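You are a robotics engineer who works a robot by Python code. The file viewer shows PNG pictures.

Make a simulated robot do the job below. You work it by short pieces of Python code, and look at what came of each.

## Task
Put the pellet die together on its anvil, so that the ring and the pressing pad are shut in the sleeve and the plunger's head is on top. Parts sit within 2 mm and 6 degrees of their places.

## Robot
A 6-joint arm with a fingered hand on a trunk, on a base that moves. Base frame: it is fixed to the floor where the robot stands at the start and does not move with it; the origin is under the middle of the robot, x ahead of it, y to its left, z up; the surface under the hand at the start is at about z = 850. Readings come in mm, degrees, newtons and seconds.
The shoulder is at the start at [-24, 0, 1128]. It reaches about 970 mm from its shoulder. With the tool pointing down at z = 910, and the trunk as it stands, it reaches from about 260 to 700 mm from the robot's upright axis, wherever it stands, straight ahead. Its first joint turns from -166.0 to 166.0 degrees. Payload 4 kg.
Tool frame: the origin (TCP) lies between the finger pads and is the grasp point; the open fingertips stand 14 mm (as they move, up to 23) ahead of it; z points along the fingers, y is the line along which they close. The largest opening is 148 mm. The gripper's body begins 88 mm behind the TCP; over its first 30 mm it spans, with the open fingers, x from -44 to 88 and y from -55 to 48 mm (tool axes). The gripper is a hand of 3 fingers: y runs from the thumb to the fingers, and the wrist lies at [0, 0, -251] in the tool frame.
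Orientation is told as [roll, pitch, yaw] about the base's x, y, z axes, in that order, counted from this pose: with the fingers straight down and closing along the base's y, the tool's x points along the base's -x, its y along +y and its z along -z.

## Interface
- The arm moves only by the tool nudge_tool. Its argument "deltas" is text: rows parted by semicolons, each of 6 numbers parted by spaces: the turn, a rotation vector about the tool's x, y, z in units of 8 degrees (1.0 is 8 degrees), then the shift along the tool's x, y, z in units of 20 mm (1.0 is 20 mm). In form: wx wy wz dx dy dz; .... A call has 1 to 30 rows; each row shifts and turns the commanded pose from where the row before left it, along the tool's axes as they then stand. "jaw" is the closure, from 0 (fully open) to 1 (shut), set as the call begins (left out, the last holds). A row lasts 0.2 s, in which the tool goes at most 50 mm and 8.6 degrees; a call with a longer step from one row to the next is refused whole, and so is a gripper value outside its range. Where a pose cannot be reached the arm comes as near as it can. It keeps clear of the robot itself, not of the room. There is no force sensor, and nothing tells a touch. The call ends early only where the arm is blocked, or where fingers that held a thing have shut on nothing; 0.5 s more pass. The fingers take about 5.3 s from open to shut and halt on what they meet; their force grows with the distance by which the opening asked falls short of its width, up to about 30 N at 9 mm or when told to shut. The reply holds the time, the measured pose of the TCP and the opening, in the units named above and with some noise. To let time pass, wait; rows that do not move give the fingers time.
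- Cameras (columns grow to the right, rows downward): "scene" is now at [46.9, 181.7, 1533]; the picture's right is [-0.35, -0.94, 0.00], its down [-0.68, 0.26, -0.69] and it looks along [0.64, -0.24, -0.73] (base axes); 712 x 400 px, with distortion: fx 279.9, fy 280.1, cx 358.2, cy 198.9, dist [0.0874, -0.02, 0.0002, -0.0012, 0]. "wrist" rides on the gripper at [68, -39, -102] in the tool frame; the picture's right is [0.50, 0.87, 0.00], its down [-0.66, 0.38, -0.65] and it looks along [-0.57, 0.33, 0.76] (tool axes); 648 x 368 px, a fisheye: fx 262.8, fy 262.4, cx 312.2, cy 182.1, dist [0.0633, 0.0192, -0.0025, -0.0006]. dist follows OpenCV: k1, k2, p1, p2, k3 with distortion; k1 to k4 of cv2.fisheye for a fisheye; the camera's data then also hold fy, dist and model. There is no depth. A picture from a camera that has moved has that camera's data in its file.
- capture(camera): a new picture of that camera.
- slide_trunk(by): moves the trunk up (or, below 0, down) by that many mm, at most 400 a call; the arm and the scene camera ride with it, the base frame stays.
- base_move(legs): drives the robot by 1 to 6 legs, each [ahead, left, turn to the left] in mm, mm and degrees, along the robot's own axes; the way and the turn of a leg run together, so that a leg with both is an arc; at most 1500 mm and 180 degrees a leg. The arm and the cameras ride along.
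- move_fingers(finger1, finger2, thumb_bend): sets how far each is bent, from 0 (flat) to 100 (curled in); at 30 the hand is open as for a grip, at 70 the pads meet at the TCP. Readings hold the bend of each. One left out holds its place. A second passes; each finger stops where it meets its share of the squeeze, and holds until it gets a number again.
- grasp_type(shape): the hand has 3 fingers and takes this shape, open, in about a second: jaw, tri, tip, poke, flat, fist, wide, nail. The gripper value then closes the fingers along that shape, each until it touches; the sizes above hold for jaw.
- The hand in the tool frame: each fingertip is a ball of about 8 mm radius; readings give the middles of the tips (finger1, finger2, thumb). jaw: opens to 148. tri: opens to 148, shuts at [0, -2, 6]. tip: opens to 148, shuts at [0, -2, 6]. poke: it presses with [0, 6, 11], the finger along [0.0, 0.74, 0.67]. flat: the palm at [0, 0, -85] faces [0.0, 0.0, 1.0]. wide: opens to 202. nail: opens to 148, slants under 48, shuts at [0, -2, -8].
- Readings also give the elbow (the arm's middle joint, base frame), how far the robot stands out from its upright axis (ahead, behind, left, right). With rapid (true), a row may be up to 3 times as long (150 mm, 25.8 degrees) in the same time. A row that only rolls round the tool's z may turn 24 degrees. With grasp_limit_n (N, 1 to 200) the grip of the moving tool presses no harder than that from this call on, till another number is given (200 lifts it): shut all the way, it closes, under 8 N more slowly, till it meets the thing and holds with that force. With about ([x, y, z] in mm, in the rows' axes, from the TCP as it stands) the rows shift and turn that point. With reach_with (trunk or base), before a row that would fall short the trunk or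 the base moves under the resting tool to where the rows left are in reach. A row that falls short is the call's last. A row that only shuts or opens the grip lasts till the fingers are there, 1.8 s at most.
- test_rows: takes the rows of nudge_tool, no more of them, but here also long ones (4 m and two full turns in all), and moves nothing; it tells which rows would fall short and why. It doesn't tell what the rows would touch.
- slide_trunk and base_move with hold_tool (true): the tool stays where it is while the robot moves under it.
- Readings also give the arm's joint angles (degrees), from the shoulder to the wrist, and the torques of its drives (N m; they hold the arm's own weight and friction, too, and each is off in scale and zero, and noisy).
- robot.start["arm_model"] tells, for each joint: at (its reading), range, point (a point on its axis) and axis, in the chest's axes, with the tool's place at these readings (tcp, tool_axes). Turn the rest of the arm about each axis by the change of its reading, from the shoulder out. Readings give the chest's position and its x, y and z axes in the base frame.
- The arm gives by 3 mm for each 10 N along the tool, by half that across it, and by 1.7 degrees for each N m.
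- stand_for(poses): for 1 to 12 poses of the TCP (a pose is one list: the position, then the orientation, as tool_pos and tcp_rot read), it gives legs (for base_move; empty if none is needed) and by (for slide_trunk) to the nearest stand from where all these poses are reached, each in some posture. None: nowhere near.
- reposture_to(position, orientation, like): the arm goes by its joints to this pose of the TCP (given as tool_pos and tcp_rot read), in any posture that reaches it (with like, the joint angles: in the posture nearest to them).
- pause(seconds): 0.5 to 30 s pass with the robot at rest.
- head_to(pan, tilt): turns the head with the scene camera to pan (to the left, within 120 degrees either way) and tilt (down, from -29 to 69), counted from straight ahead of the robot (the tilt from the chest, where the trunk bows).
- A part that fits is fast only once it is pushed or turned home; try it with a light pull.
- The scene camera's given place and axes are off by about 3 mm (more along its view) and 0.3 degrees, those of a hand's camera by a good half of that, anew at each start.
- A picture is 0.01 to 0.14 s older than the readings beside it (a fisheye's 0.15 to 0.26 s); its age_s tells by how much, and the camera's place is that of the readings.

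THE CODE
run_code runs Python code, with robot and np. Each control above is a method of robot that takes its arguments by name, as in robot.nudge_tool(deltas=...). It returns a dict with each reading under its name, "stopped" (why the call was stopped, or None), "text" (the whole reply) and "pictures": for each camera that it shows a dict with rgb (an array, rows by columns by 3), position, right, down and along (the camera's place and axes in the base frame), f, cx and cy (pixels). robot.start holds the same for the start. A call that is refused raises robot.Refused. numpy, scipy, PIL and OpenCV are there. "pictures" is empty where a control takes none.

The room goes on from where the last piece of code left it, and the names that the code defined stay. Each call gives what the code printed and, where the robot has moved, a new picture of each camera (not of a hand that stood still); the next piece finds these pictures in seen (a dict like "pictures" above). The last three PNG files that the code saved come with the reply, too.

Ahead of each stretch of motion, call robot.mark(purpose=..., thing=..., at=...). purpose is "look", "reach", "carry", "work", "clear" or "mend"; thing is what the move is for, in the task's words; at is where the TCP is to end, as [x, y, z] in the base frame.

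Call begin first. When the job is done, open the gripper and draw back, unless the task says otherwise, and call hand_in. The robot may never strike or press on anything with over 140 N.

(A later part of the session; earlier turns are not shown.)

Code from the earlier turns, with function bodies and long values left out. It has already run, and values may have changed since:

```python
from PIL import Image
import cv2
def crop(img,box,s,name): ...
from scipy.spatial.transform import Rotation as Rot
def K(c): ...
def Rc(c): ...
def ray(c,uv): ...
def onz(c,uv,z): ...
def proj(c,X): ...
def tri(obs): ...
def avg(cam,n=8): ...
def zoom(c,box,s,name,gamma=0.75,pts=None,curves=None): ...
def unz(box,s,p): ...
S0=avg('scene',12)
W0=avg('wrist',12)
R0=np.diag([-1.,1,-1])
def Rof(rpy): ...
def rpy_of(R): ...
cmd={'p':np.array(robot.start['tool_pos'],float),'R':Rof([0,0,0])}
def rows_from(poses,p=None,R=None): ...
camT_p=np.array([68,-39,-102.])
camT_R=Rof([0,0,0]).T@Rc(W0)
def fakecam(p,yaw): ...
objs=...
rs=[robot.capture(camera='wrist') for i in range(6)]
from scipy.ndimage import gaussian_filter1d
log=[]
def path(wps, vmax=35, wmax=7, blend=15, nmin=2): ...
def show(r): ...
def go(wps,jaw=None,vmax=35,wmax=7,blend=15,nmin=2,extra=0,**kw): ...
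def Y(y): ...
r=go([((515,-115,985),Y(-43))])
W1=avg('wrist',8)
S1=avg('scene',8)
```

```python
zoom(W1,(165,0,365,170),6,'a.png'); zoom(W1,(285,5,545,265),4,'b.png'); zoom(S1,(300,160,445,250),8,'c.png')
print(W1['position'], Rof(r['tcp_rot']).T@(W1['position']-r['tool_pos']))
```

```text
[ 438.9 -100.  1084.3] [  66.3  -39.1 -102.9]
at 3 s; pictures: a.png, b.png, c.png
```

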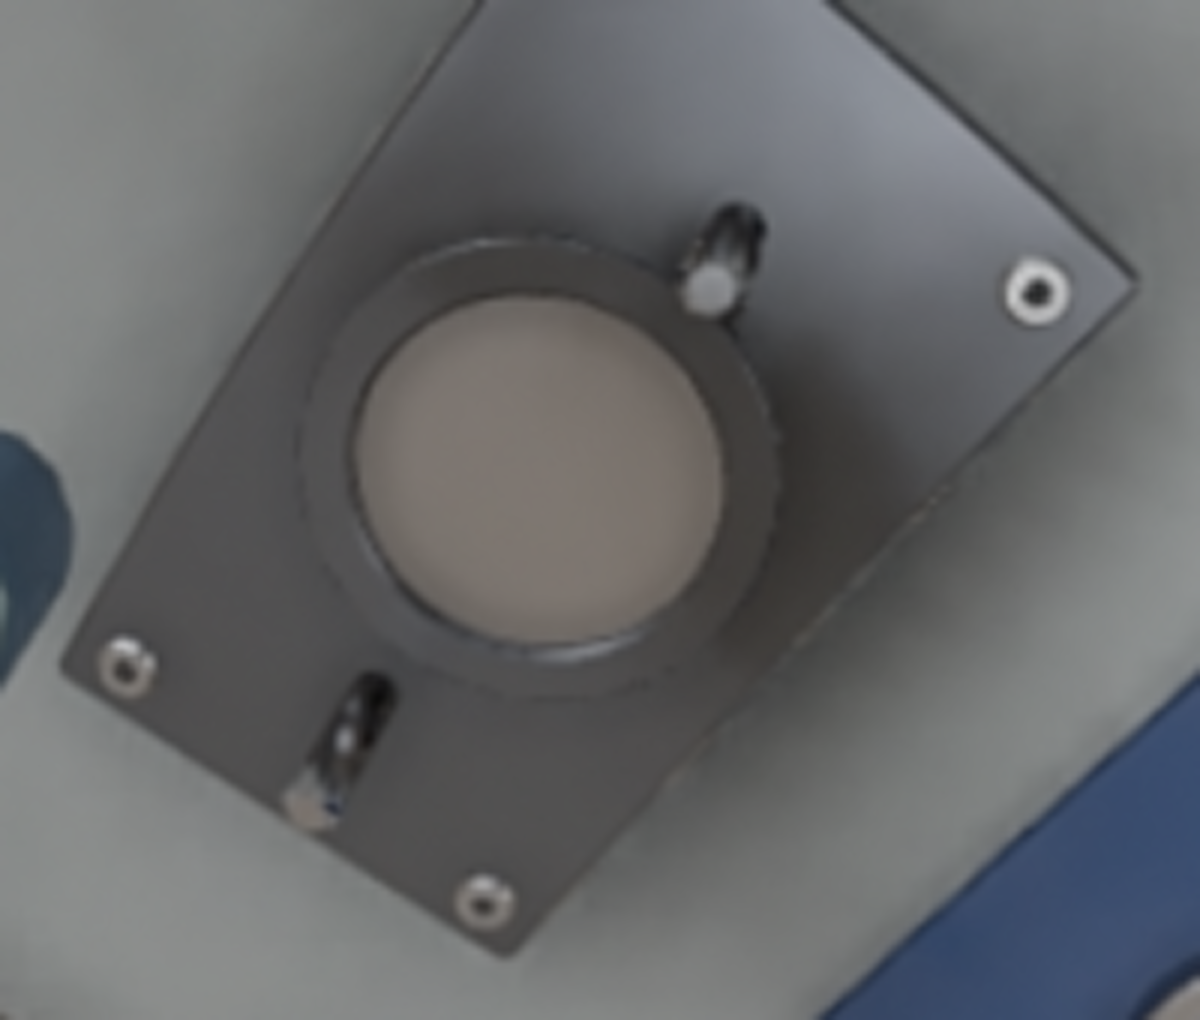

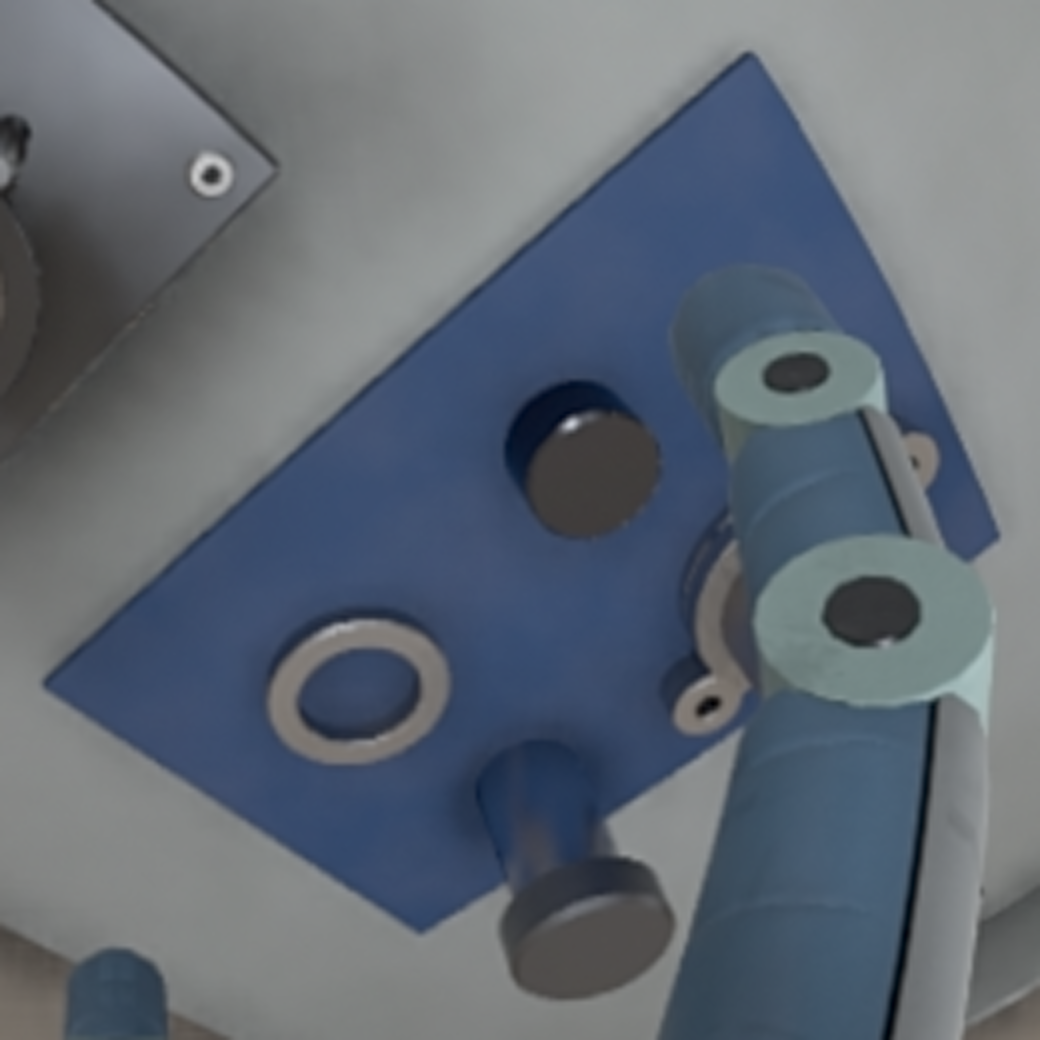

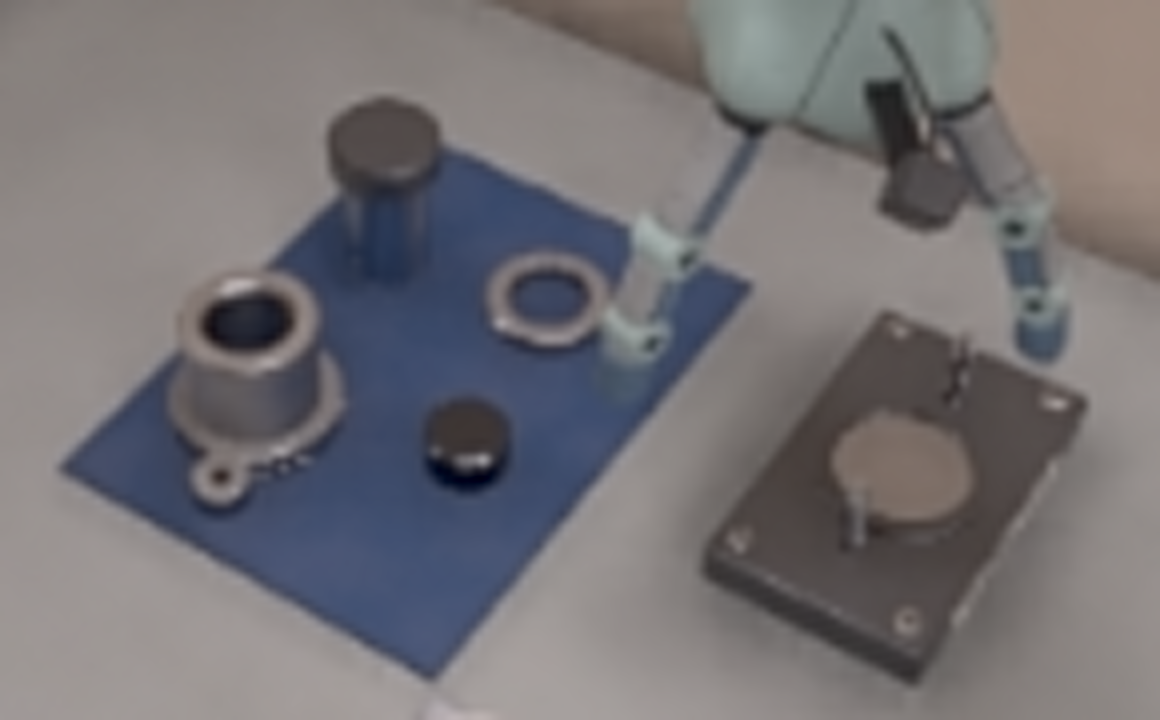

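```python
np.set_printoptions(precision=2,suppress=True,linewidth=200)
A=lambda p:unz((165,0),6,p); B=lambda p:unz((285,5),4,p); C=lambda p:unz((300,160),8,p); Z=lambda p:unz((30,0),5,p)
obs={
'mat1':[(S1,C((433,681))),(W0,Z((896,200))),(W1,B((752,51)))],
'mat2':[(S1,C((753,285))),(W0,Z((266,383))),(W1,B((43,684)))],
'mat3':[(S1,C((59,468))),(W0,Z((1044,741))),(W1,B((1000,538)))],
'sc1':[(S0,C((740,540))),(W0,Z((460,69))),(W1,A((1037,291)))],
'sc2':[(S0,C((897,327))),(W0,Z((151,202))),(W1,A((484,902)))],
'sc3':[(S0,C((1056,400))),(W1,A((126,667)))],
'pin2top':[(S0,C((962,341))),(W0,Z((72,98))),(W1,A((311,805)))],
'pin1top':[(S1,C((859,493))),(W1,A((709,289)))],
'ring':[(S0,C((548,298))),(W1,B((359,690)))],
'pad':[(S0,C((467,432))),(W1,B((594,474)))],
'head':[(S0,C((385,138))),(W1,B((592,944)))],
'ear1':[(S0,C((219,476))),(W0,Z((912,597))),(W1,B((908,463)))],
'floor':[(S0,C((902,467))),(W1,A((540,470)))],
}
for k,v in obs.items():
    print(k,*tri(v))
    ww=[o for o in v if o[0]['model']=='fisheye']
    if len(ww)>1: print('    wrist only',*tri(ww))
print(r['pictures']['wrist']['position'],seen['wrist']['position'])
print(rpy_of(Rc(W1)@camT_R.T))
```

```text
mat1 [479.29  34.09 854.62] [array([-0.61,  0.49]), array([-1.76,  0.08]), array([-0.01, -0.47])]
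    wrist only [479.7   35.66 851.66] [array([-0.1 ,  0.38]), array([-0.17, -0.59])]
mat2 [ 619.56 -160.68  852.77] [array([-0.56,  0.36]), array([-0.78,  0.1 ]), array([-0.92,  0.11])]
    wrist only [ 619.56 -159.65  852.27] [array([-0.11,  0.2 ]), array([-0.03, -0.33])]
mat3 [622.97 136.53 856.85] [array([-0.69,  0.18]), array([-1.47, -0.27]), array([ 0.17, -0.55])]
    wrist only [625.12 138.98 854.12] [array([-0.19,  0.36]), array([-0.05, -0.55])]
sc1 [486.51 -90.23 872.46] [array([-0.4 ,  0.28]), array([-0.89,  0.28]), array([-0.7 , -0.46])]
    wrist only [486.77 -89.81 871.03] [array([-0.06,  0.4 ]), array([-0.27, -0.62])]
sc2 [ 561.56 -195.43  871.86] [array([-0.41,  0.41]), array([-0.65,  0.49]), array([-1.1 , -0.02])]
    wrist only [ 560.88 -194.07  872.23] [array([-0.16,  0.4 ]), array([-0.16, -0.65])]
sc3 [ 506.64 -235.96  870.93] [array([-0.28,  0.19]), array([-1.  ,  0.51])]
pin2top [ 522.56 -198.68  902.57] [array([-0.08,  0.29]), array([-0.53,  0.71]), array([-0.38, -0.44])]
    wrist only [ 522.71 -199.09  901.42] [array([-0.13,  0.55]), array([-0.34, -0.87])]
pin1top [ 471.19 -127.31  903.  ] [array([-0.28, -0.05]), array([-1.13, -0.4 ])]
ring [628.66 -72.99 869.35] [array([0.05, 0.19]), array([0.1, 0.6])]
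pad [566.66 -13.88 878.75] [array([-0.02, -0.03]), array([-0.04, -0.11])]
head [681.8  -22.19 927.97] [array([-0.04,  0.37]), array([-0.19,  1.09])]
ear1 [583.13  81.52 871.33] [array([-0.39,  0.7 ]), array([-1.39, -0.04]), array([0.39, 0.8 ])]
    wrist only [583.99  83.16 868.51] [array([ 0.01, -0.02]), array([0.  , 0.02])]
floor [ 493.06 -159.81  878.91] [array([-0.41, -0.02]), array([-1.47, -0.29])]
Traceback (most recent call last):
  File "code8", line 23, in <module>
    print(r['pictures']['wrist']['position'],seen['wrist']['position'])
          ~~~~~~~~~~~~~^^^^^^^^^
KeyError: 'wrist'
at 3 s; pictures: none, as the robot has not moved
```

```python
from scipy.ndimage import map_coordinates
from scipy.optimize import least_squares
def circ(c,r,a=None):
    a=np.radians(np.arange(0,361,4)) if a is None else np.radians(a)
    return np.c_[c[0]+r*np.cos(a),c[1]+r*np.sin(a),np.full(len(a),c[2])]
def ortho(c,ctr,half,name=None,s=10,gamma=0.7,circles=()):
    # top view on plane z: picture right = -y, up = +x
    n=int(2*half*s); g=(np.arange(n)+.5)/s-half
    yy,xx=np.meshgrid(ctr[1]-g,ctr[0]-g)
    uv=proj(c,np.c_[xx.ravel(),yy.ravel(),np.full(n*n,ctr[2])]).reshape(n,n,2).astype(np.float32)
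    im=cv2.remap(c.get('rgbf',c['rgb']).astype(np.float32),uv[...,0],uv[...,1],cv2.INTER_CUBIC)
    im=(255*(np.clip(im,0,255)/255)**gamma).astype(np.uint8).copy()
    for (x,y,rr) in circles: cv2.circle(im,(int(((ctr[1]-y+half)*s-.5)*16),int(((ctr[0]-x+half)*s-.5)*16)),int(rr*s*16),(0,255,0),1,cv2.LINE_AA,4)
    if name: Image.fromarray(im).save(name)
    return im
def edges(c,ctr,r,ang=None,w=2.5,sign=0,wt=(1,1,1),thr=2):
    ang=np.arange(0,360,6) if ang is None else np.array(ang)
    p=proj(c,circ(ctr,r,ang)); t=proj(c,circ(ctr,r,ang+.5))-p; o=proj(c,circ(ctr,r+.1,ang))-p
    n=np.c_[t[:,1],-t[:,0]]; n/=np.linalg.norm(n,axis=1)[:,None]; n*=np.sign((n*o).sum(1))[:,None]
    im=c.get('rgbf',c['rgb']).astype(float)@(np.array(wt)/np.abs(wt).sum())
    s=np.arange(-w,w+.01,.05); Q=p[:,None]+s[None,:,None]*n[:,None]
    v=map_coordinates(im,[Q[...,1],Q[...,0]],order=3,mode='nearest'); g=gaussian_filter1d(v,6,axis=1,order=1,mode='nearest')*20
    g=np.abs(g) if sign==0 else g*sign
    k=g.argmax(1); ok=(k>8)&(k<len(s)-9)&(g.max(1)>thr)
    return Q[np.arange(len(k)),k][ok]
def fitc(c,uv,z):
    X=onz(c,uv,z)[:,:2]; m=X.mean(0)
    f=least_squares(lambda p:np.hypot(*(X-p[:2]).T)-p[2],[*m,np.hypot(*(X-m).T).mean()],loss='soft_l1',f_scale=.2)
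    return f.x,np.median(np.abs(f.fun)),len(uv)
def findc(c,ctr,r,it=3,w=3,**kw):
    ctr=np.array(ctr,float)
    for i in range(it):
        e=edges(c,ctr,r,w=w if i==0 else 1.8,**kw); x,sd,n=fitc(c,e,ctr[2]); ctr[:2]=x[:2]; r=x[2]
    return x,round(sd,2),n,e
for z in (856,858,860):
    c0=onz(W1,B((359,690)),z)
    print(z,'ring out',findc(W1,c0,26,sign=-1,wt=(1,0,-.5))[:3],'in',findc(W1,c0,18,sign=1,wt=(1,0,-.5))[:3])
for z in (870,873,876):
    print(z,'floor',findc(W1,onz(W1,A((540,470)),z),25,sign=-1,wt=(1,0,-.5))[:3])
for z in (868,872,876):
    print(z,'pad',findc(W1,onz(W1,B((594,474)),z),16,sign=-1,wt=(1,0,-1))[:3])
for z in (920,925,930):
    print(z,'head',findc(W1,onz(W1,B((592,944)),z),23,sign=-1,wt=(1,0,-1))[:3])
ortho(W1,(495,-162,874),60,'a.png',s=9); ortho(W1,(638,-73,858),40,'b.png',s=10); ortho(W0,(495,-162,874),60,'c.png',s=9);
```

```text
856 ring out (array([641.86, -71.49,  26.83]), np.float64(0.18), 60) in (array([641.77, -71.43,  18.02]), np.float64(0.17), 60)
858 ring out (array([640.08, -71.74,  26.59]), np.float64(0.18), 60) in (array([639.99, -71.68,  17.86]), np.float64(0.17), 60)
860 ring out (array([638.3 , -71.99,  26.35]), np.float64(0.18), 60) in (array([638.22, -71.93,  17.71]), np.float64(0.17), 60)
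870 floor (array([ 496.91, -162.09,   25.89]), np.float64(0.12), 60)
873 floor (array([ 496.1 , -161.22,   25.53]), np.float64(0.12), 60)
876 floor (array([ 495.29, -160.35,   25.16]), np.float64(0.12), 60)
868 pad (array([574.15,  -9.2 ,  17.62]), np.float64(0.16), 59)
872 pad (array([571.65, -10.88,  17.29]), np.float64(0.15), 59)
876 pad (array([569.14, -12.55,  16.96]), np.float64(0.15), 59)
Traceback (most recent call last):
  File "code9", line 34, in findc
    e=edges(c,ctr,r,w=w if i==0 else 1.8,**kw); x,sd,n=fitc(c,e,ctr[2]); ctr[:2]=x[:2]; r=x[2]
                                                       ~~~~^^^^^^^^^^^^
  File "code9", line 28, in fitc
    X=onz(c,uv,z)[:,:2]; m=X.mean(0)
      ~~~^^^^^^^^
  File "code2", line 14, in onz
    d=ray(c,uv); p=np.array(c['position'],float)
  File "code2", line 11, in ray
    n=n.reshape(-1,2); d=np.c_[n,np.ones(len(n))]@Rc(c).T
      ^^^^^^^^^
AttributeError: 'NoneType' object has no attribute 'reshape'
at 3 s; pictures: none, as the robot has not moved
```

```python
ortho(W1,(495,-162,874),60,'a.png',s=8); ortho(W1,(638,-73,858),40,'b.png',s=10); ortho(W0,(495,-162,874),60,'c.png',s=8);
print(rpy_of(Rc(W1)@camT_R.T))
```

```text
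[  0.21   0.27 -42.88]
at 3 s; pictures: a.png, b.png, c.png
```

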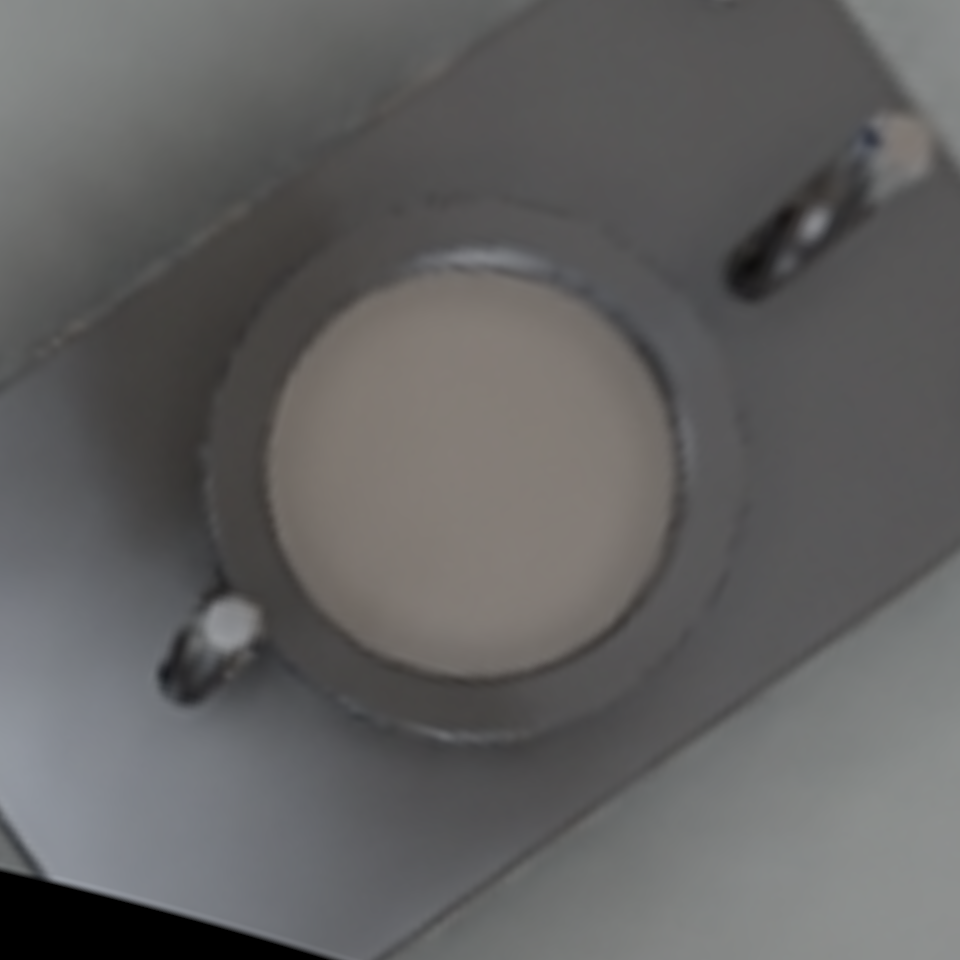

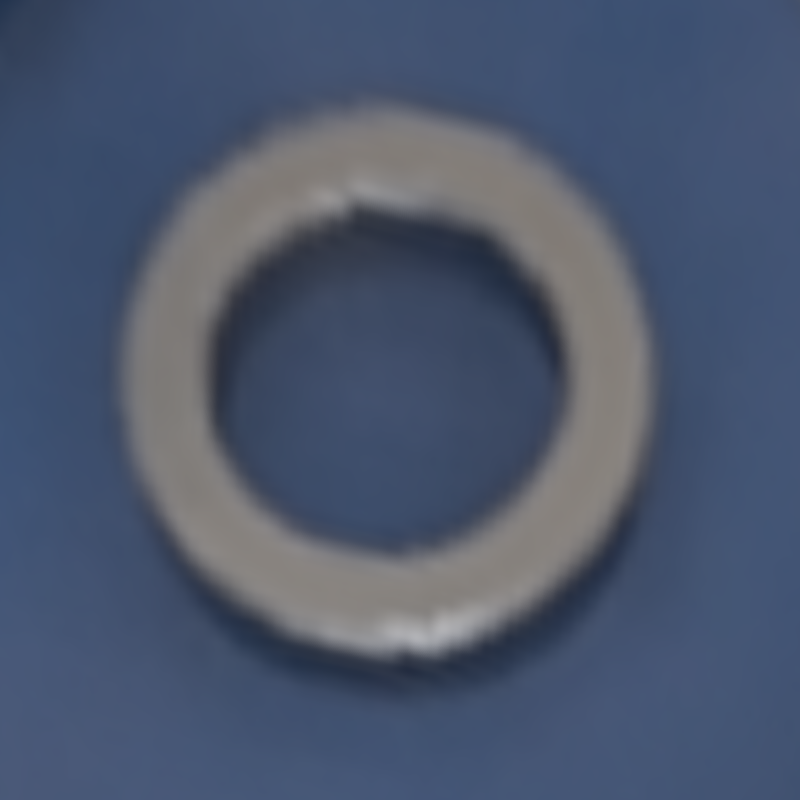

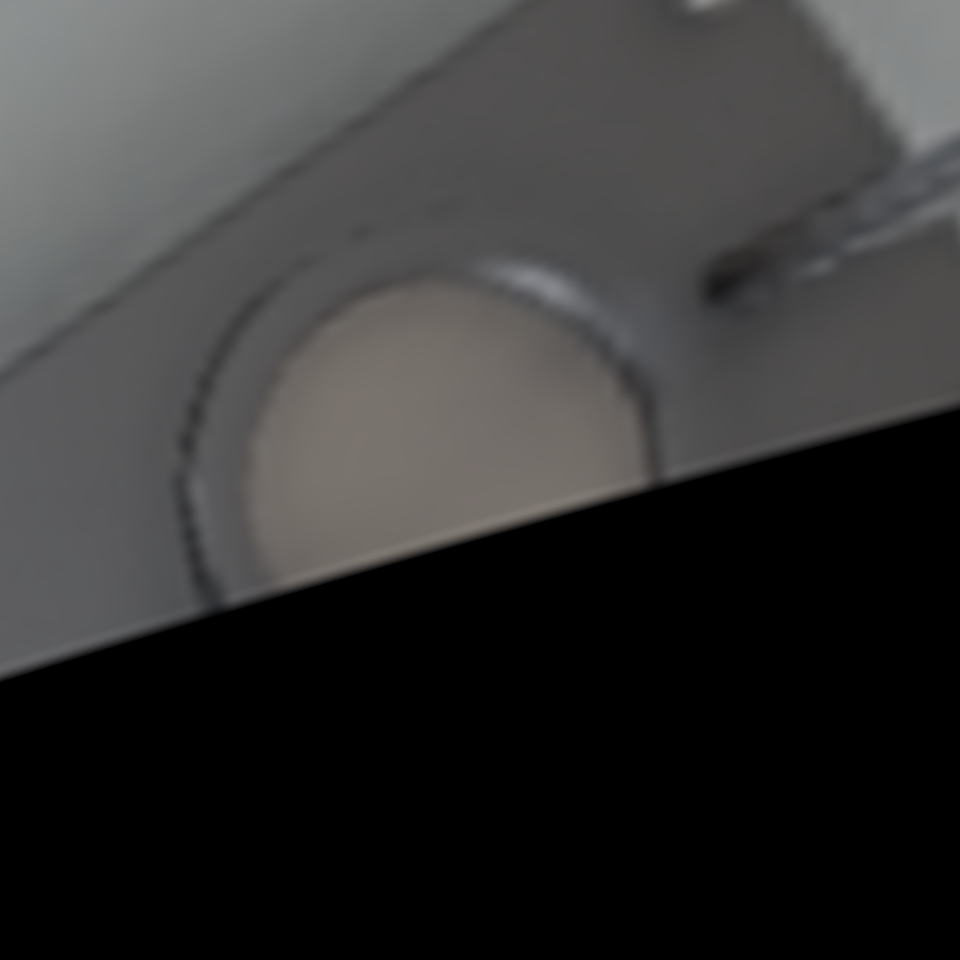

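```python
robot.mark(purpose='reach',thing='ring',at=[640,-72,895])
r=go([((630,-75,945),Y(-53)),((640,-72,898),Y(-55))],jaw=0.55,vmax=20)
W2=avg('wrist',8); W2['r']=r; S2=avg('scene',8)
print(W2['position'], Rof(r['tcp_rot']).T@(W2['position']-r['tool_pos']), rpy_of(Rc(W2)@camT_R.T))
zoom(W2,(160,20,480,300),4,'a.png'); zoom(S2,(300,140,445,250),8,'b.png')
```

```text
stopped None | t 6.0 pos [640.1, -73.4, 896.9] cmd [640. -72. 898.] rot [0.0, 0.0, -54.8] w 66.9 bend [52.0, 52.0, 52.0] 
 tips [[34.2, 20.7, 7.0], [-35.3, 19.7, 6.3], [-0.3, -41.3, 5.6]] 
 tq [-0.53, -25.51, -1.22, -7.65, -0.11, -0.04, 0.07] q [6.4, 53.4, 0.0, 57.2, 0.9, 62.0, -42.0] chest [-53.7, 0.9, 1132.2]
[568.9 -40.5 998.3] [  67.93  -39.22 -101.4 ] [ -0.01   0.13 -54.83]
at 6 s; pictures: scene, wrist, a.png, b.png
```

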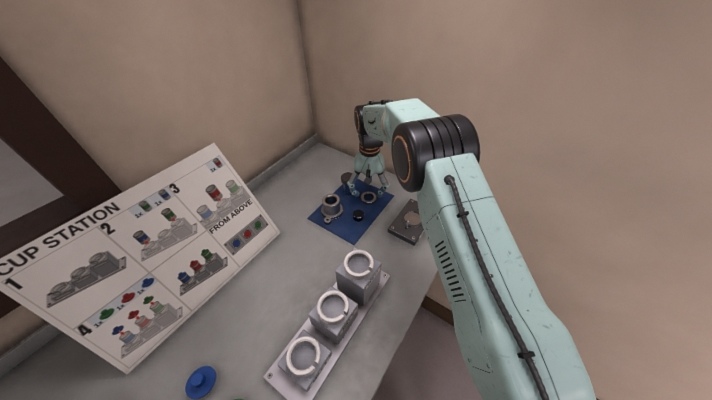

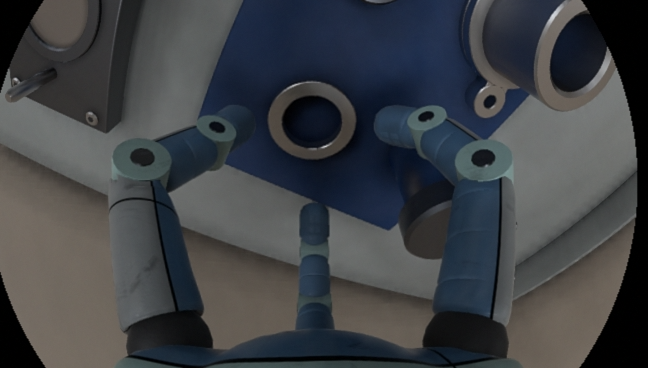

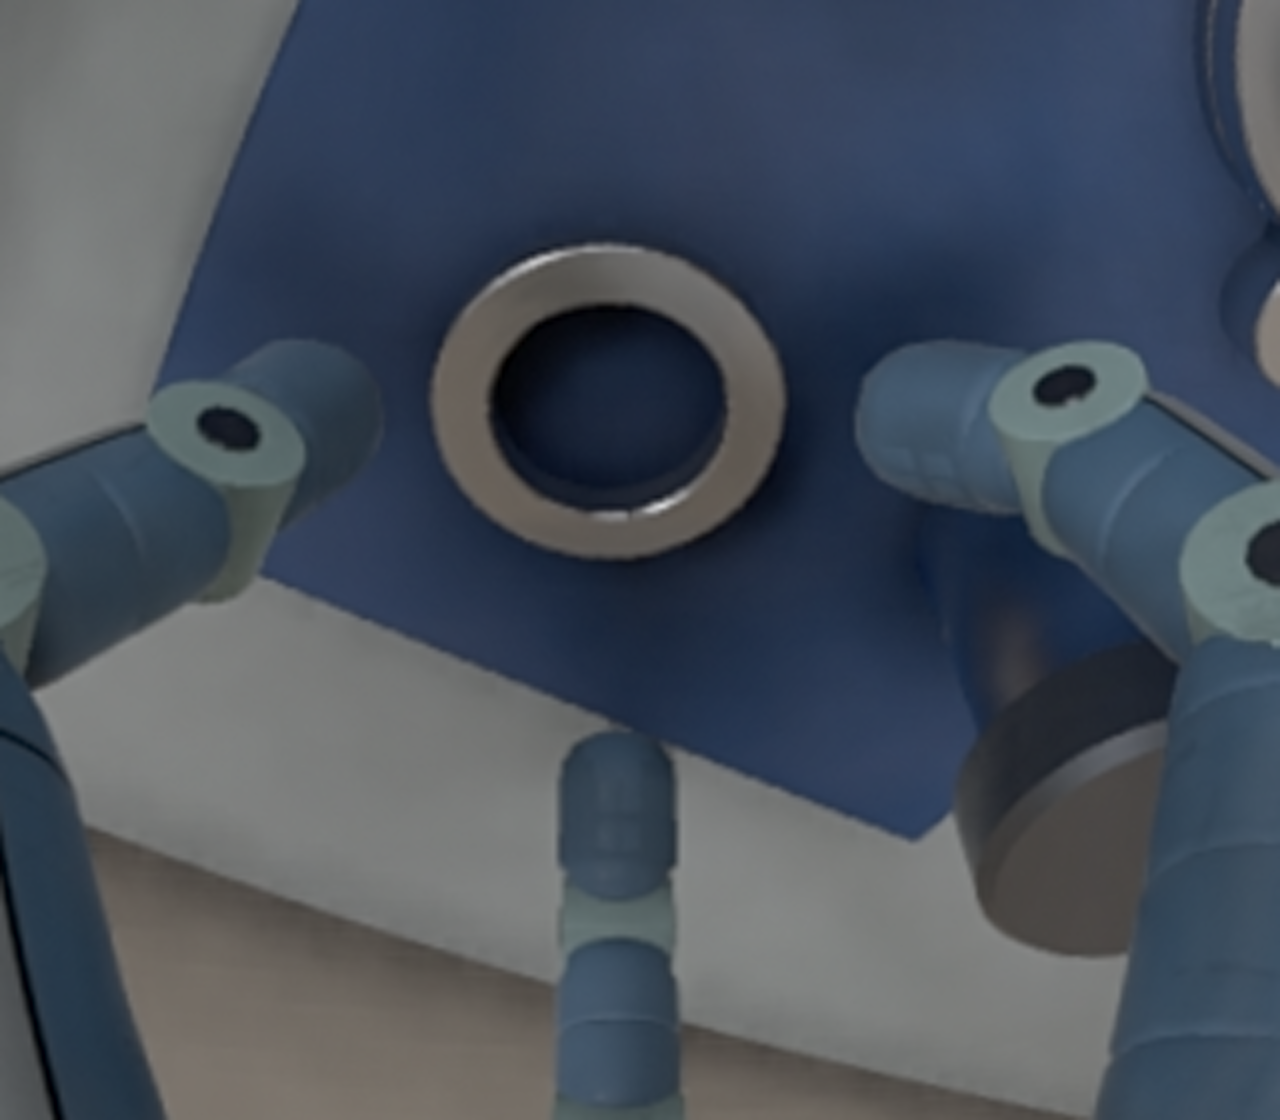

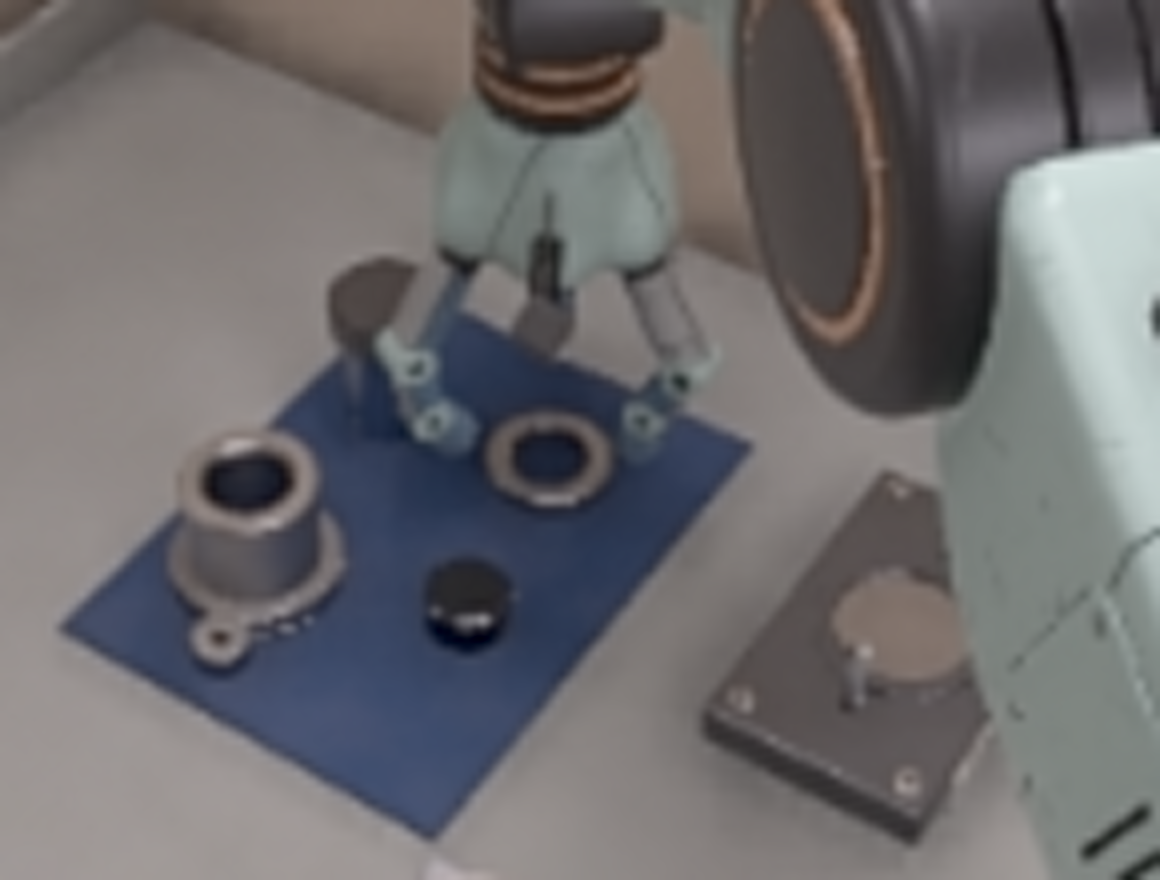

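```python
for z in (856,858,860,862):
    c0=onz(W2,(312,120),z)
    print(z,'ring out',findc(W2,c0,26,sign=-1,wt=(1,0,-.5))[:3],'in',findc(W2,c0,18,sign=1,wt=(1,0,-.5))[:3])
D=lambda p:unz((160,20),4,p)
print(tri([(W1,B((422,935))),(W2,D((917,842)))]))
zoom(W2,(0,0,160,140),6,'a.png'); zoom(W2,(440,0,640,140),6,'b.png'); ortho(W2,(640,-72,858),40,'c.png',s=10);
```

```text
856 ring out (array([637.14, -72.45,  26.76]), np.float64(0.09), 60) in (array([637.02, -72.34,  18.14]), np.float64(0.1), 60)
858 ring out (array([636.18, -72.  ,  26.38]), np.float64(0.1), 60) in (array([636.06, -71.89,  17.88]), np.float64(0.09), 60)
860 ring out (array([635.23, -71.55,  26.  ]), np.float64(0.1), 60) in (array([635.1 , -71.44,  17.63]), np.float64(0.09), 60)
862 ring out (array([634.26, -71.1 ,  25.63]), np.float64(0.09), 60) in (array([634.15, -71.  ,  17.38]), np.float64(0.09), 60)
(array([764.8 , -54.4 , 853.56]), [array([ 0.  , -0.89]), array([0.18, 1.45])])
at 6 s; pictures: a.png, b.png, c.png
```

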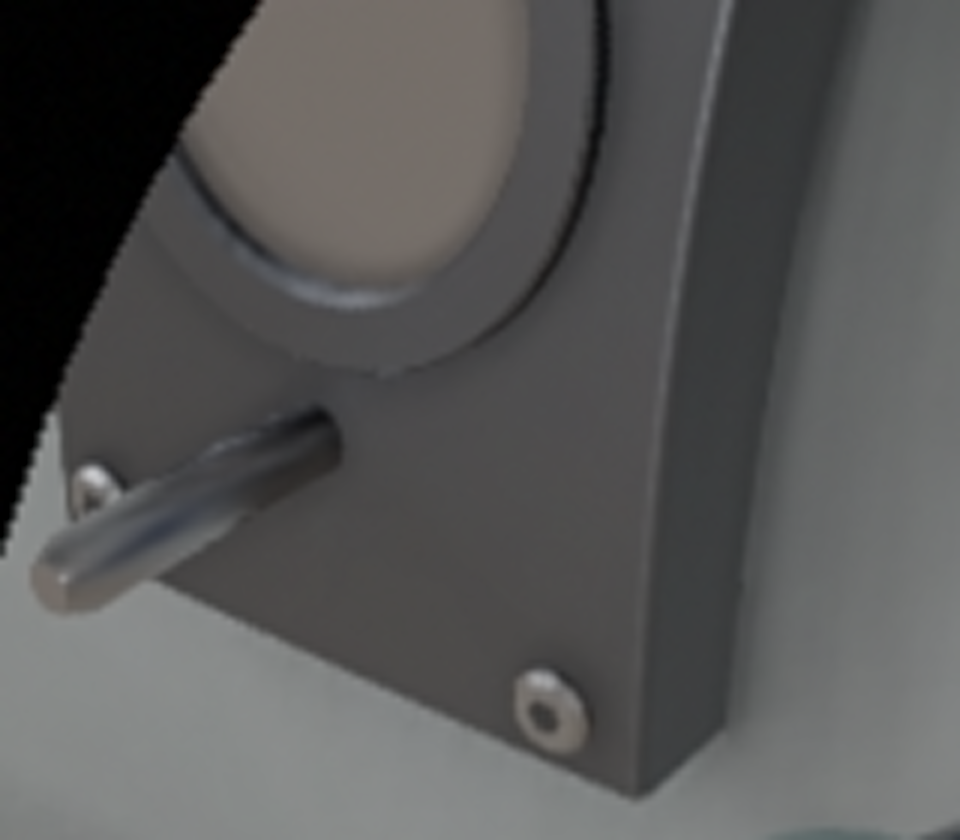

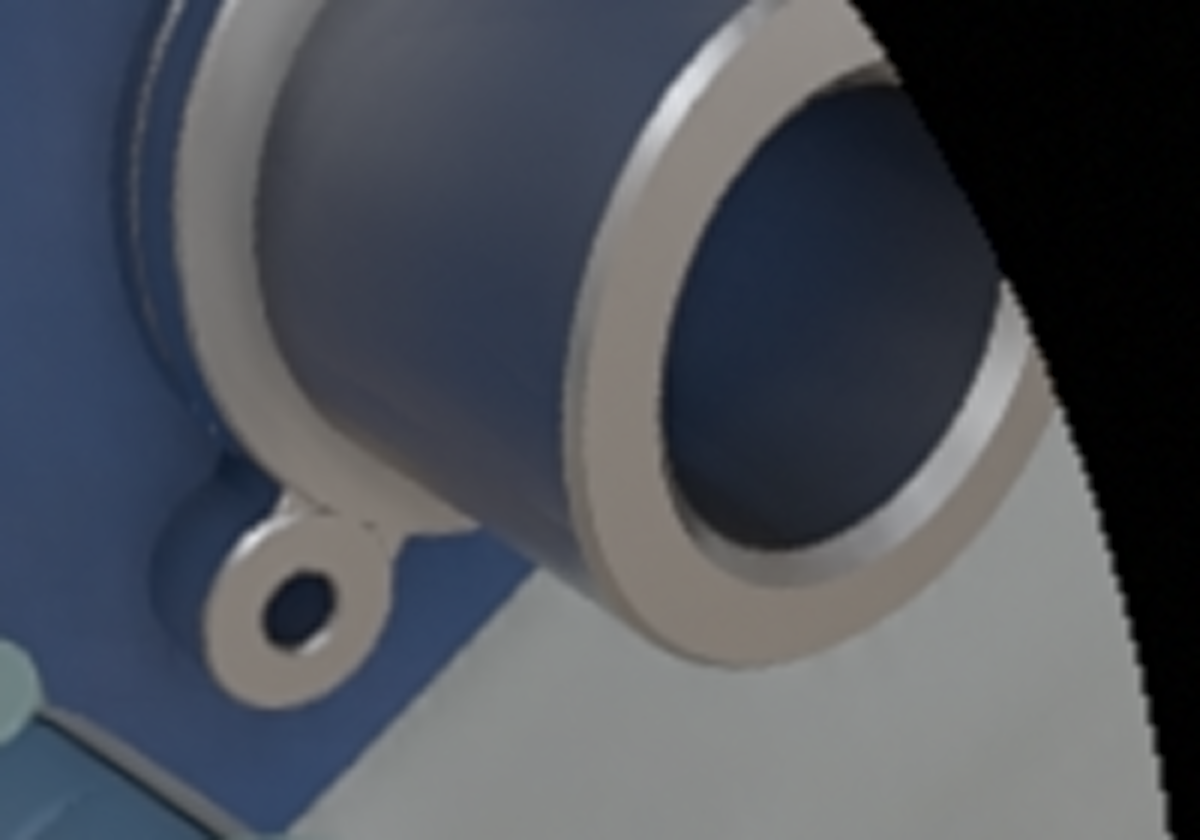

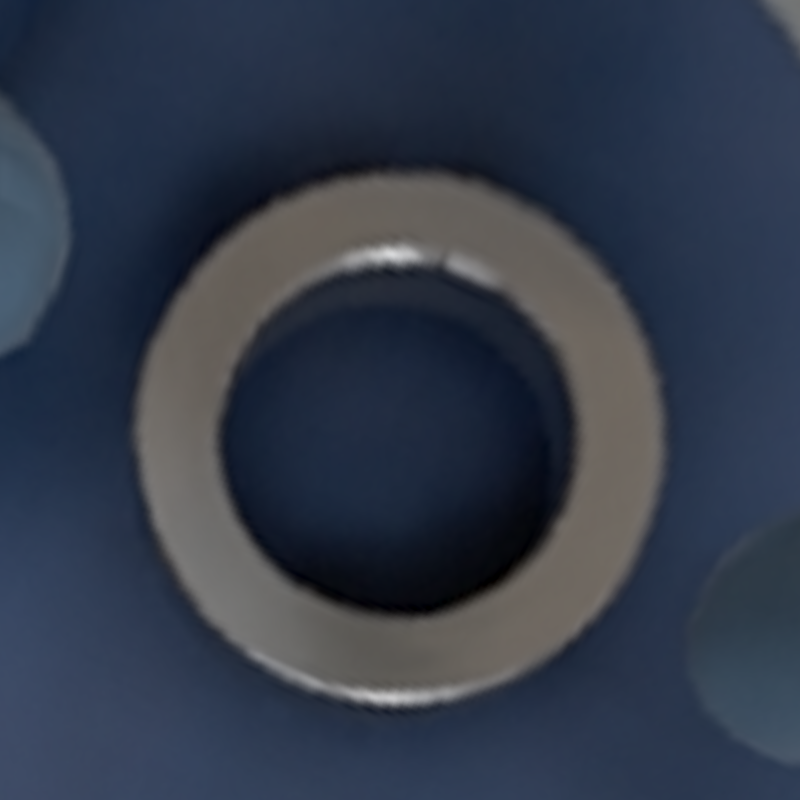

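```python
views={'S':S0,'W0':W0,'W1':W1,'W2':W2}
E=lambda p:unz((0,0),6,p); F=lambda p:unz((440,0),6,p)
pts={
'mat1':{'S':C((433,681)),'W0':Z((896,200)),'W1':B((752,51))},
'mat2':{'S':C((753,285)),'W0':Z((266,383)),'W1':B((43,684))},
'mat3':{'S':C((59,468)),'W0':Z((1044,741)),'W1':B((1000,538))},
'mat4':{'W1':B((422,935)),'W2':D((917,842))},
'sc1':{'S':C((740,540)),'W0':Z((460,69)),'W1':A((1037,291))},
'sc2':{'S':C((897,327)),'W0':Z((151,202)),'W1':A((484,904)),'W2':E((544,716))},
'sc3':{'S':C((1056,400)),'W1':A((125,668)),'W2':E((91,503))},
'pin2top':{'W0':Z((70,98)),'W1':A((311,808)),'W2':E((50,589))},
'pin1top':{'S':C((859,493)),'W1':A((709,289))},
'ear1':{'S':C((219,476)),'W0':Z((912,597))},
'ear2':{'W1':B((709,706)),'W2':F((300,614))},
'head':{'S':C((385,138)),'W1':B((592,944))},
}
cir={'ringO':{'W1':findc(W1,(638,-72,860),26,sign=-1,wt=(1,0,-.5))[3],'W2':findc(W2,(635,-72,860),26,sign=-1,wt=(1,0,-.5))[3],'S':findc(S0,onz(S0,C((548,298)),860),26,sign=-1,wt=(1,0,-.5),w=2)[3]},
'pad':{'W1':findc(W1,onz(W1,B((594,474)),872),17,sign=-1,wt=(1,0,-1))[3]}}
del cir['pad']
cir0={'ringO':[636,-72,860,26]}
def adj(c,m,intr=None):
    c2=dict(c); R=Rc(c); c2['position']=c['position']+R@m[:3]; M=R@Rot.from_rotvec(m[3:6],degrees=True).as_matrix()
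    c2['right'],c2['down'],c2['along']=M.T
    if intr is not None:
        c2['f']=c['f']*(1+intr[0]/100); c2['fy']=c['fy']*(1+intr[0]/100); c2['cx']=c['cx']+intr[1]; c2['cy']=c['cy']+intr[2]
    return c2
def BA(extra=None,verbose=True):
    wn=[k for k in views if k!='S']
    x0={'mw':np.zeros(6),'ms':np.zeros(6),'iw':np.zeros(3),'is':np.zeros(3)}
    for k in wn: x0['v'+k]=np.zeros(6)
    for k,v in pts.items(): x0[k]=tri([(views[a],b) for a,b in v.items()])[0]
    for k in cir: x0[k]=np.array(cir0[k],float)
    keys=list(x0); idx=np.cumsum([0]+[len(x0[k]) for k in keys])
    un=lambda x:{k:x[idx[i]:idx[i+1]] for i,k in enumerate(keys)}
    def cams(p):
        cs={k:adj(views[k],p['mw']+p['v'+k],p['iw']) for k in wn}; cs['S']=adj(views['S'],p['ms'],p['is']); return cs
    def res(x):
        p=un(x); cs=cams(p)
        o=[p['mw']/[1.6,1.6,2,.2,.2,.2],p['ms']/[3,3,5,.3,.3,.3],p['iw']/[.3,.7,.7],p['is']/[.3,.7,.7]]
        for k in wn: o.append(p['v'+k]/[.4,.4,.4,.08,.08,.08])
        for k,v in pts.items():
            for a,b in v.items(): o.append((proj(cs[a],p[k])[0]-b)/.3)
        for k,v in cir.items():
            for a,b in v.items():
                X=onz(cs[a],b,p[k][2]); px=np.linalg.norm(X-cs[a]['position'],axis=1)/cs[a]['f']
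                o.append((np.hypot(*(X[:,:2]-p[k][:2]).T)-p[k][3])/px/(.25*np.sqrt(len(b)/6)))
        if extra: o.append(np.array(extra(p,cs)))
        return np.concatenate(o)
    f=least_squares(res,np.concatenate([x0[k] for k in keys]),loss='soft_l1',f_scale=2)
    p=un(f.x); sd=un(np.sqrt(np.diag(np.linalg.inv(f.jac.T@f.jac)))); cs=cams(p)
    if verbose:
        print('cost',f.cost)
        for k in keys: print(k,p[k],'+-',sd[k], {a:np.round(proj(cs[a],p[k])[0]-b,1).tolist() for a,b in pts[k].items()} if k in pts else '')
    return p,cs
def ex(p,cs):
    return [(p['mat%d'%i][2]-p['mat1'][2])/.2 for i in (2,3,4)]+[(p['sc%d'%i][2]-p['sc1'][2])/.2 for i in (2,3)]+[(p['ear1'][2]-p['ear2'][2])/.2,(p['pin1top'][2]-p['pin2top'][2])/.5]
sol,CS=BA(ex)
```

```text
cost 24.300513545357028
mw [ 0.31  0.18  1.05  0.14 -0.04 -0.15] +- [1.16 1.35 1.75 0.15 0.14 0.14] 
ms [-0.3  -0.89 -2.63 -0.24 -0.17 -0.3 ] +- [2.45 2.51 3.3  0.2  0.19 0.18] 
iw [0.37 0.16 0.46] +- [0.26 0.63 0.64] 
is [-0.08  0.2  -0.22] +- [0.28 0.66 0.66] 
vW0 [-0.01  0.04  0.01  0.01  0.01 -0.  ] +- [0.39 0.39 0.39 0.08 0.07 0.07] 
vW1 [ 0.15 -0.47  0.08  0.09 -0.02  0.03] +- [0.37 0.43 0.36 0.08 0.07 0.07] 
vW2 [-0.13  0.43 -0.05 -0.07 -0.   -0.05] +- [0.38 0.42 0.38 0.09 0.07 0.07] 
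mat1 [479.75  35.24 850.24] +- [1.25 1.15 2.1 ] {'S': [-0.2, 0.1], 'W0': [-0.2, -0.0], 'W1': [0.0, -0.0]}
mat2 [ 619.65 -159.49  850.22] +- [1.63 1.31 2.1 ] {'S': [0.0, 0.1], 'W0': [0.0, -0.4], 'W1': [0.1, 0.3]}
mat3 [625.68 139.15 850.27] +- [1.7 1.5 2.1] {'S': [-0.2, -0.3], 'W0': [0.1, -0.0], 'W1': [-0.2, -0.1]}
mat4 [765.66 -54.63 850.24] +- [2.21 1.52 2.1 ] {'W1': [-0.1, -0.0], 'W2': [0.0, -0.0]}
sc1 [487.04 -89.77 869.42] +- [1.13 1.1  1.99] {'S': [0.1, -0.2], 'W0': [0.2, -0.1], 'W1': [-0.0, 0.0]}
sc2 [ 562.14 -194.45  869.39] +- [1.24 1.19 1.99] {'S': [0.1, 0.0], 'W0': [0.2, 0.1], 'W1': [0.0, -0.0], 'W2': [-0.1, 0.1]}
sc3 [ 505.91 -234.14  869.43] +- [1.2  1.2  1.99] {'S': [0.1, 0.1], 'W1': [0.2, -0.5], 'W2': [-0.1, 0.4]}
pin2top [ 522.75 -197.88  902.37] +- [1.18 1.14 1.94] {'W0': [-0.4, 0.3], 'W1': [-0.2, 0.2], 'W2': [0.1, -0.4]}
pin1top [ 471.38 -126.44  902.16] +- [1.12 1.1  2.  ] {'S': [0.2, -0.7], 'W1': [0.0, -0.1]}
ear1 [587.87  82.66 861.77] +- [1.92 1.39 2.84] {'S': [0.2, 0.3], 'W0': [-0.0, 0.2]}
ear2 [662.02  35.05 861.76] +- [2.07 1.81 2.83] {'W1': [-0.1, 0.1], 'W2': [0.0, -0.0]}
head [687.54 -19.68 919.59] +- [2.38 1.49 2.38] {'S': [-0.0, 0.3], 'W1': [-0.0, 0.1]}
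ringO [636.18 -72.21 858.92  26.  ] +- [1.38 1.27 2.04 0.14]
at 6 s; pictures: none, as the robot has not moved
```

```python
robot.mark(purpose='reach',thing='ring',at=[636,-72,865])
r=go([((636.3,-71.1,866.5),Y(-55))],vmax=12)
W3=avg('wrist',6); W3['r']=r
def fix(c): return adj(c,sol['mw'],sol['iw'])
def tool_of(c):
    R=Rc(c)@camT_R.T; return c['position']-R@camT_p,R
print(tool_of(W3)[0],rpy_of(tool_of(W3)[1]))
c=fix(W3); print(findc(c,(636.2,-72.2,858.9),26,sign=-1,wt=(1,0,-.5))[:3])
zoom(W3,(160,40,480,300),4,'a.png')
```

```text
stopped None | t 7.0 pos [638.2, -72.0, 868.5] cmd [636.3 -71.1 866.5] rot [0.2, -0.1, -54.7] w 67.3 bend [52.0, 52.0, 52.0] 
 tips [[35.0, 19.9, 4.6], [-36.4, 20.0, 5.1], [-0.3, -41.3, 5.6]] 
 tq [0.0, -19.4, -1.33, -4.83, -0.2, -0.05, 0.04] q [6.3, 55.1, 0.0, 58.9, 1.1, 58.5, -42.0] chest [-54.7, -0.5, 1131.6]
[636.73 -72.52 869.77] [  0.26  -0.08 -54.79]
(array([637.22, -72.26,  26.32]), np.float64(0.11), 60)
at 7 s; pictures: scene, wrist, a.png
```

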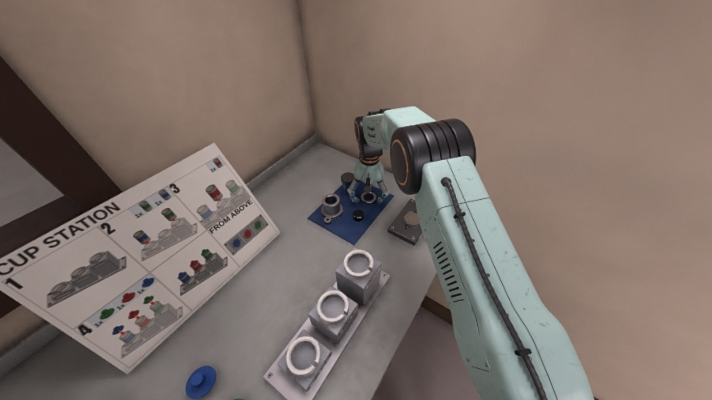

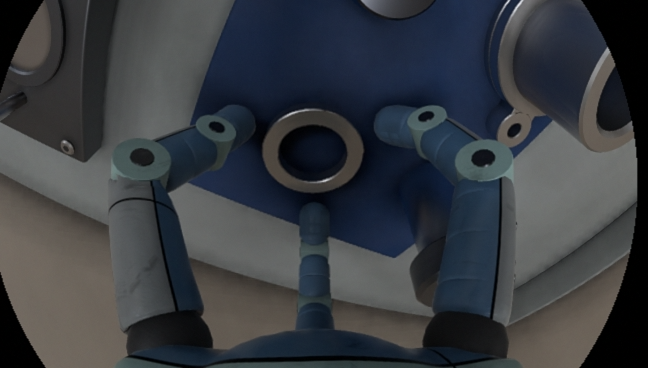

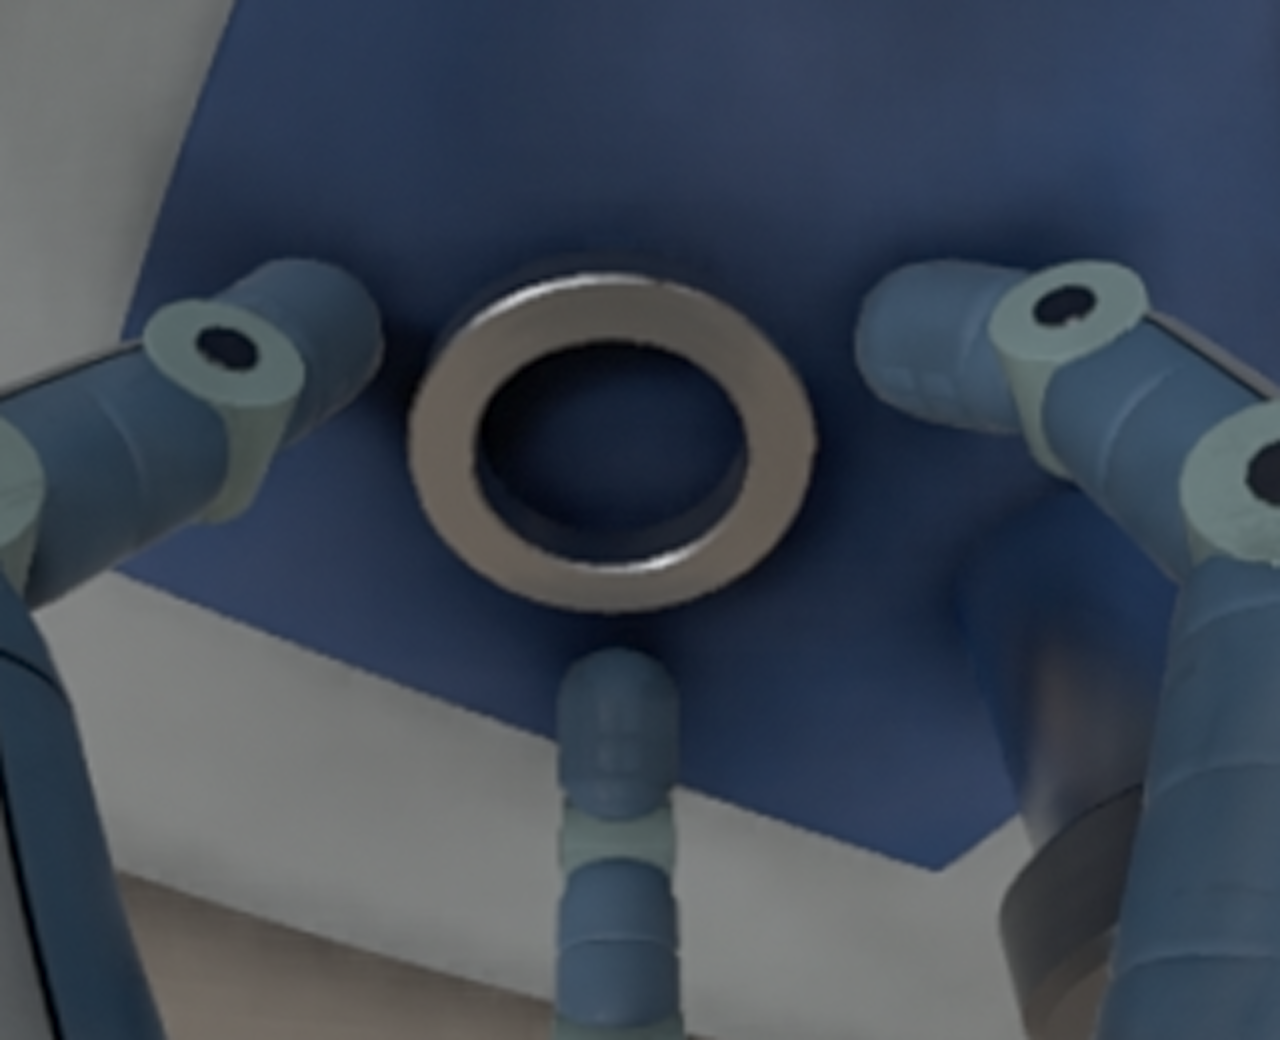

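```python
robot.mark(purpose='reach',thing='ring',at=[636,-72,869])
r=go([((636.3,-71.1,869.8),Y(-55))],jaw=1.0,grasp_limit_n=8,extra=5)
W4=avg('wrist',6); W4['r']=r
print(tool_of(W4)[0],rpy_of(tool_of(W4)[1]))
c=fix(W4); print(findc(c,(636.2,-72.2,858.9),26,sign=-1,wt=(1,0,-.5))[:3])
zoom(W4,(160,40,480,300),4,'a.png'); print(r['text'])
```

```text
stopped None | t 8.9 pos [637.7, -72.2, 870.0] cmd [636.3 -71.1 869.8] rot [0.1, -0.1, -54.6] w 47.6 bend [58.0, 58.0, 57.0] 
 tips [[26.1, 16.6, 5.5], [-27.3, 15.6, 6.4], [-0.4, -31.5, 5.6]] 
 tq [-0.44, -22.66, -1.21, -6.39, -0.16, 0.31, 0.15] q [6.3, 54.8, 0.0, 59.2, 1.0, 58.4, -42.0] chest [-53.8, 1.7, 1131.8]
[636.05 -72.93 870.18] [  0.13  -0.08 -54.77]
(array([639.12, -73.15,  26.59]), np.float64(0.15), 54)
time: 8.9
tool_pos: [637.7, -72.2, 870.0]
tcp_rot: [0.1, -0.1, -54.6]
width: 47.6
shape: jaw
bend: [58.0, 58.0, 57.0]
fingertips: [[26.1, 16.6, 5.5], [-27.3, 15.6, 6.4], [-0.4, -31.5, 5.6]]
joint angles: [6.3, 54.8, 0.0, 59.2, 1.0, 58.4, -42.0]
joint torques: [-0.44, -22.66, -1.21, -6.39, -0.16, 0.31, 0.15]
elbow: [323.5, -33.4, 1270.6]
joints allow a turn about the tool's z of: [210.0, -130.0]
trunk travel left (down, up): [-277.0, 40.0]
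robot x, y, heading: [-0.2, -0.6, 0.0]
stands out: [704.0, 276.0, 356.0, 260.0]
chest position: [-53.8, 1.7, 1131.8]
chest axes: [[0.9915, 0.0, -0.1299], [0.0, 1.0, 0.0], [0.1299, 0.0, 0.9915]]
head pan, tilt: [-20.7, 46.7]
at 9 s; pictures: scene, wrist, a.png
```

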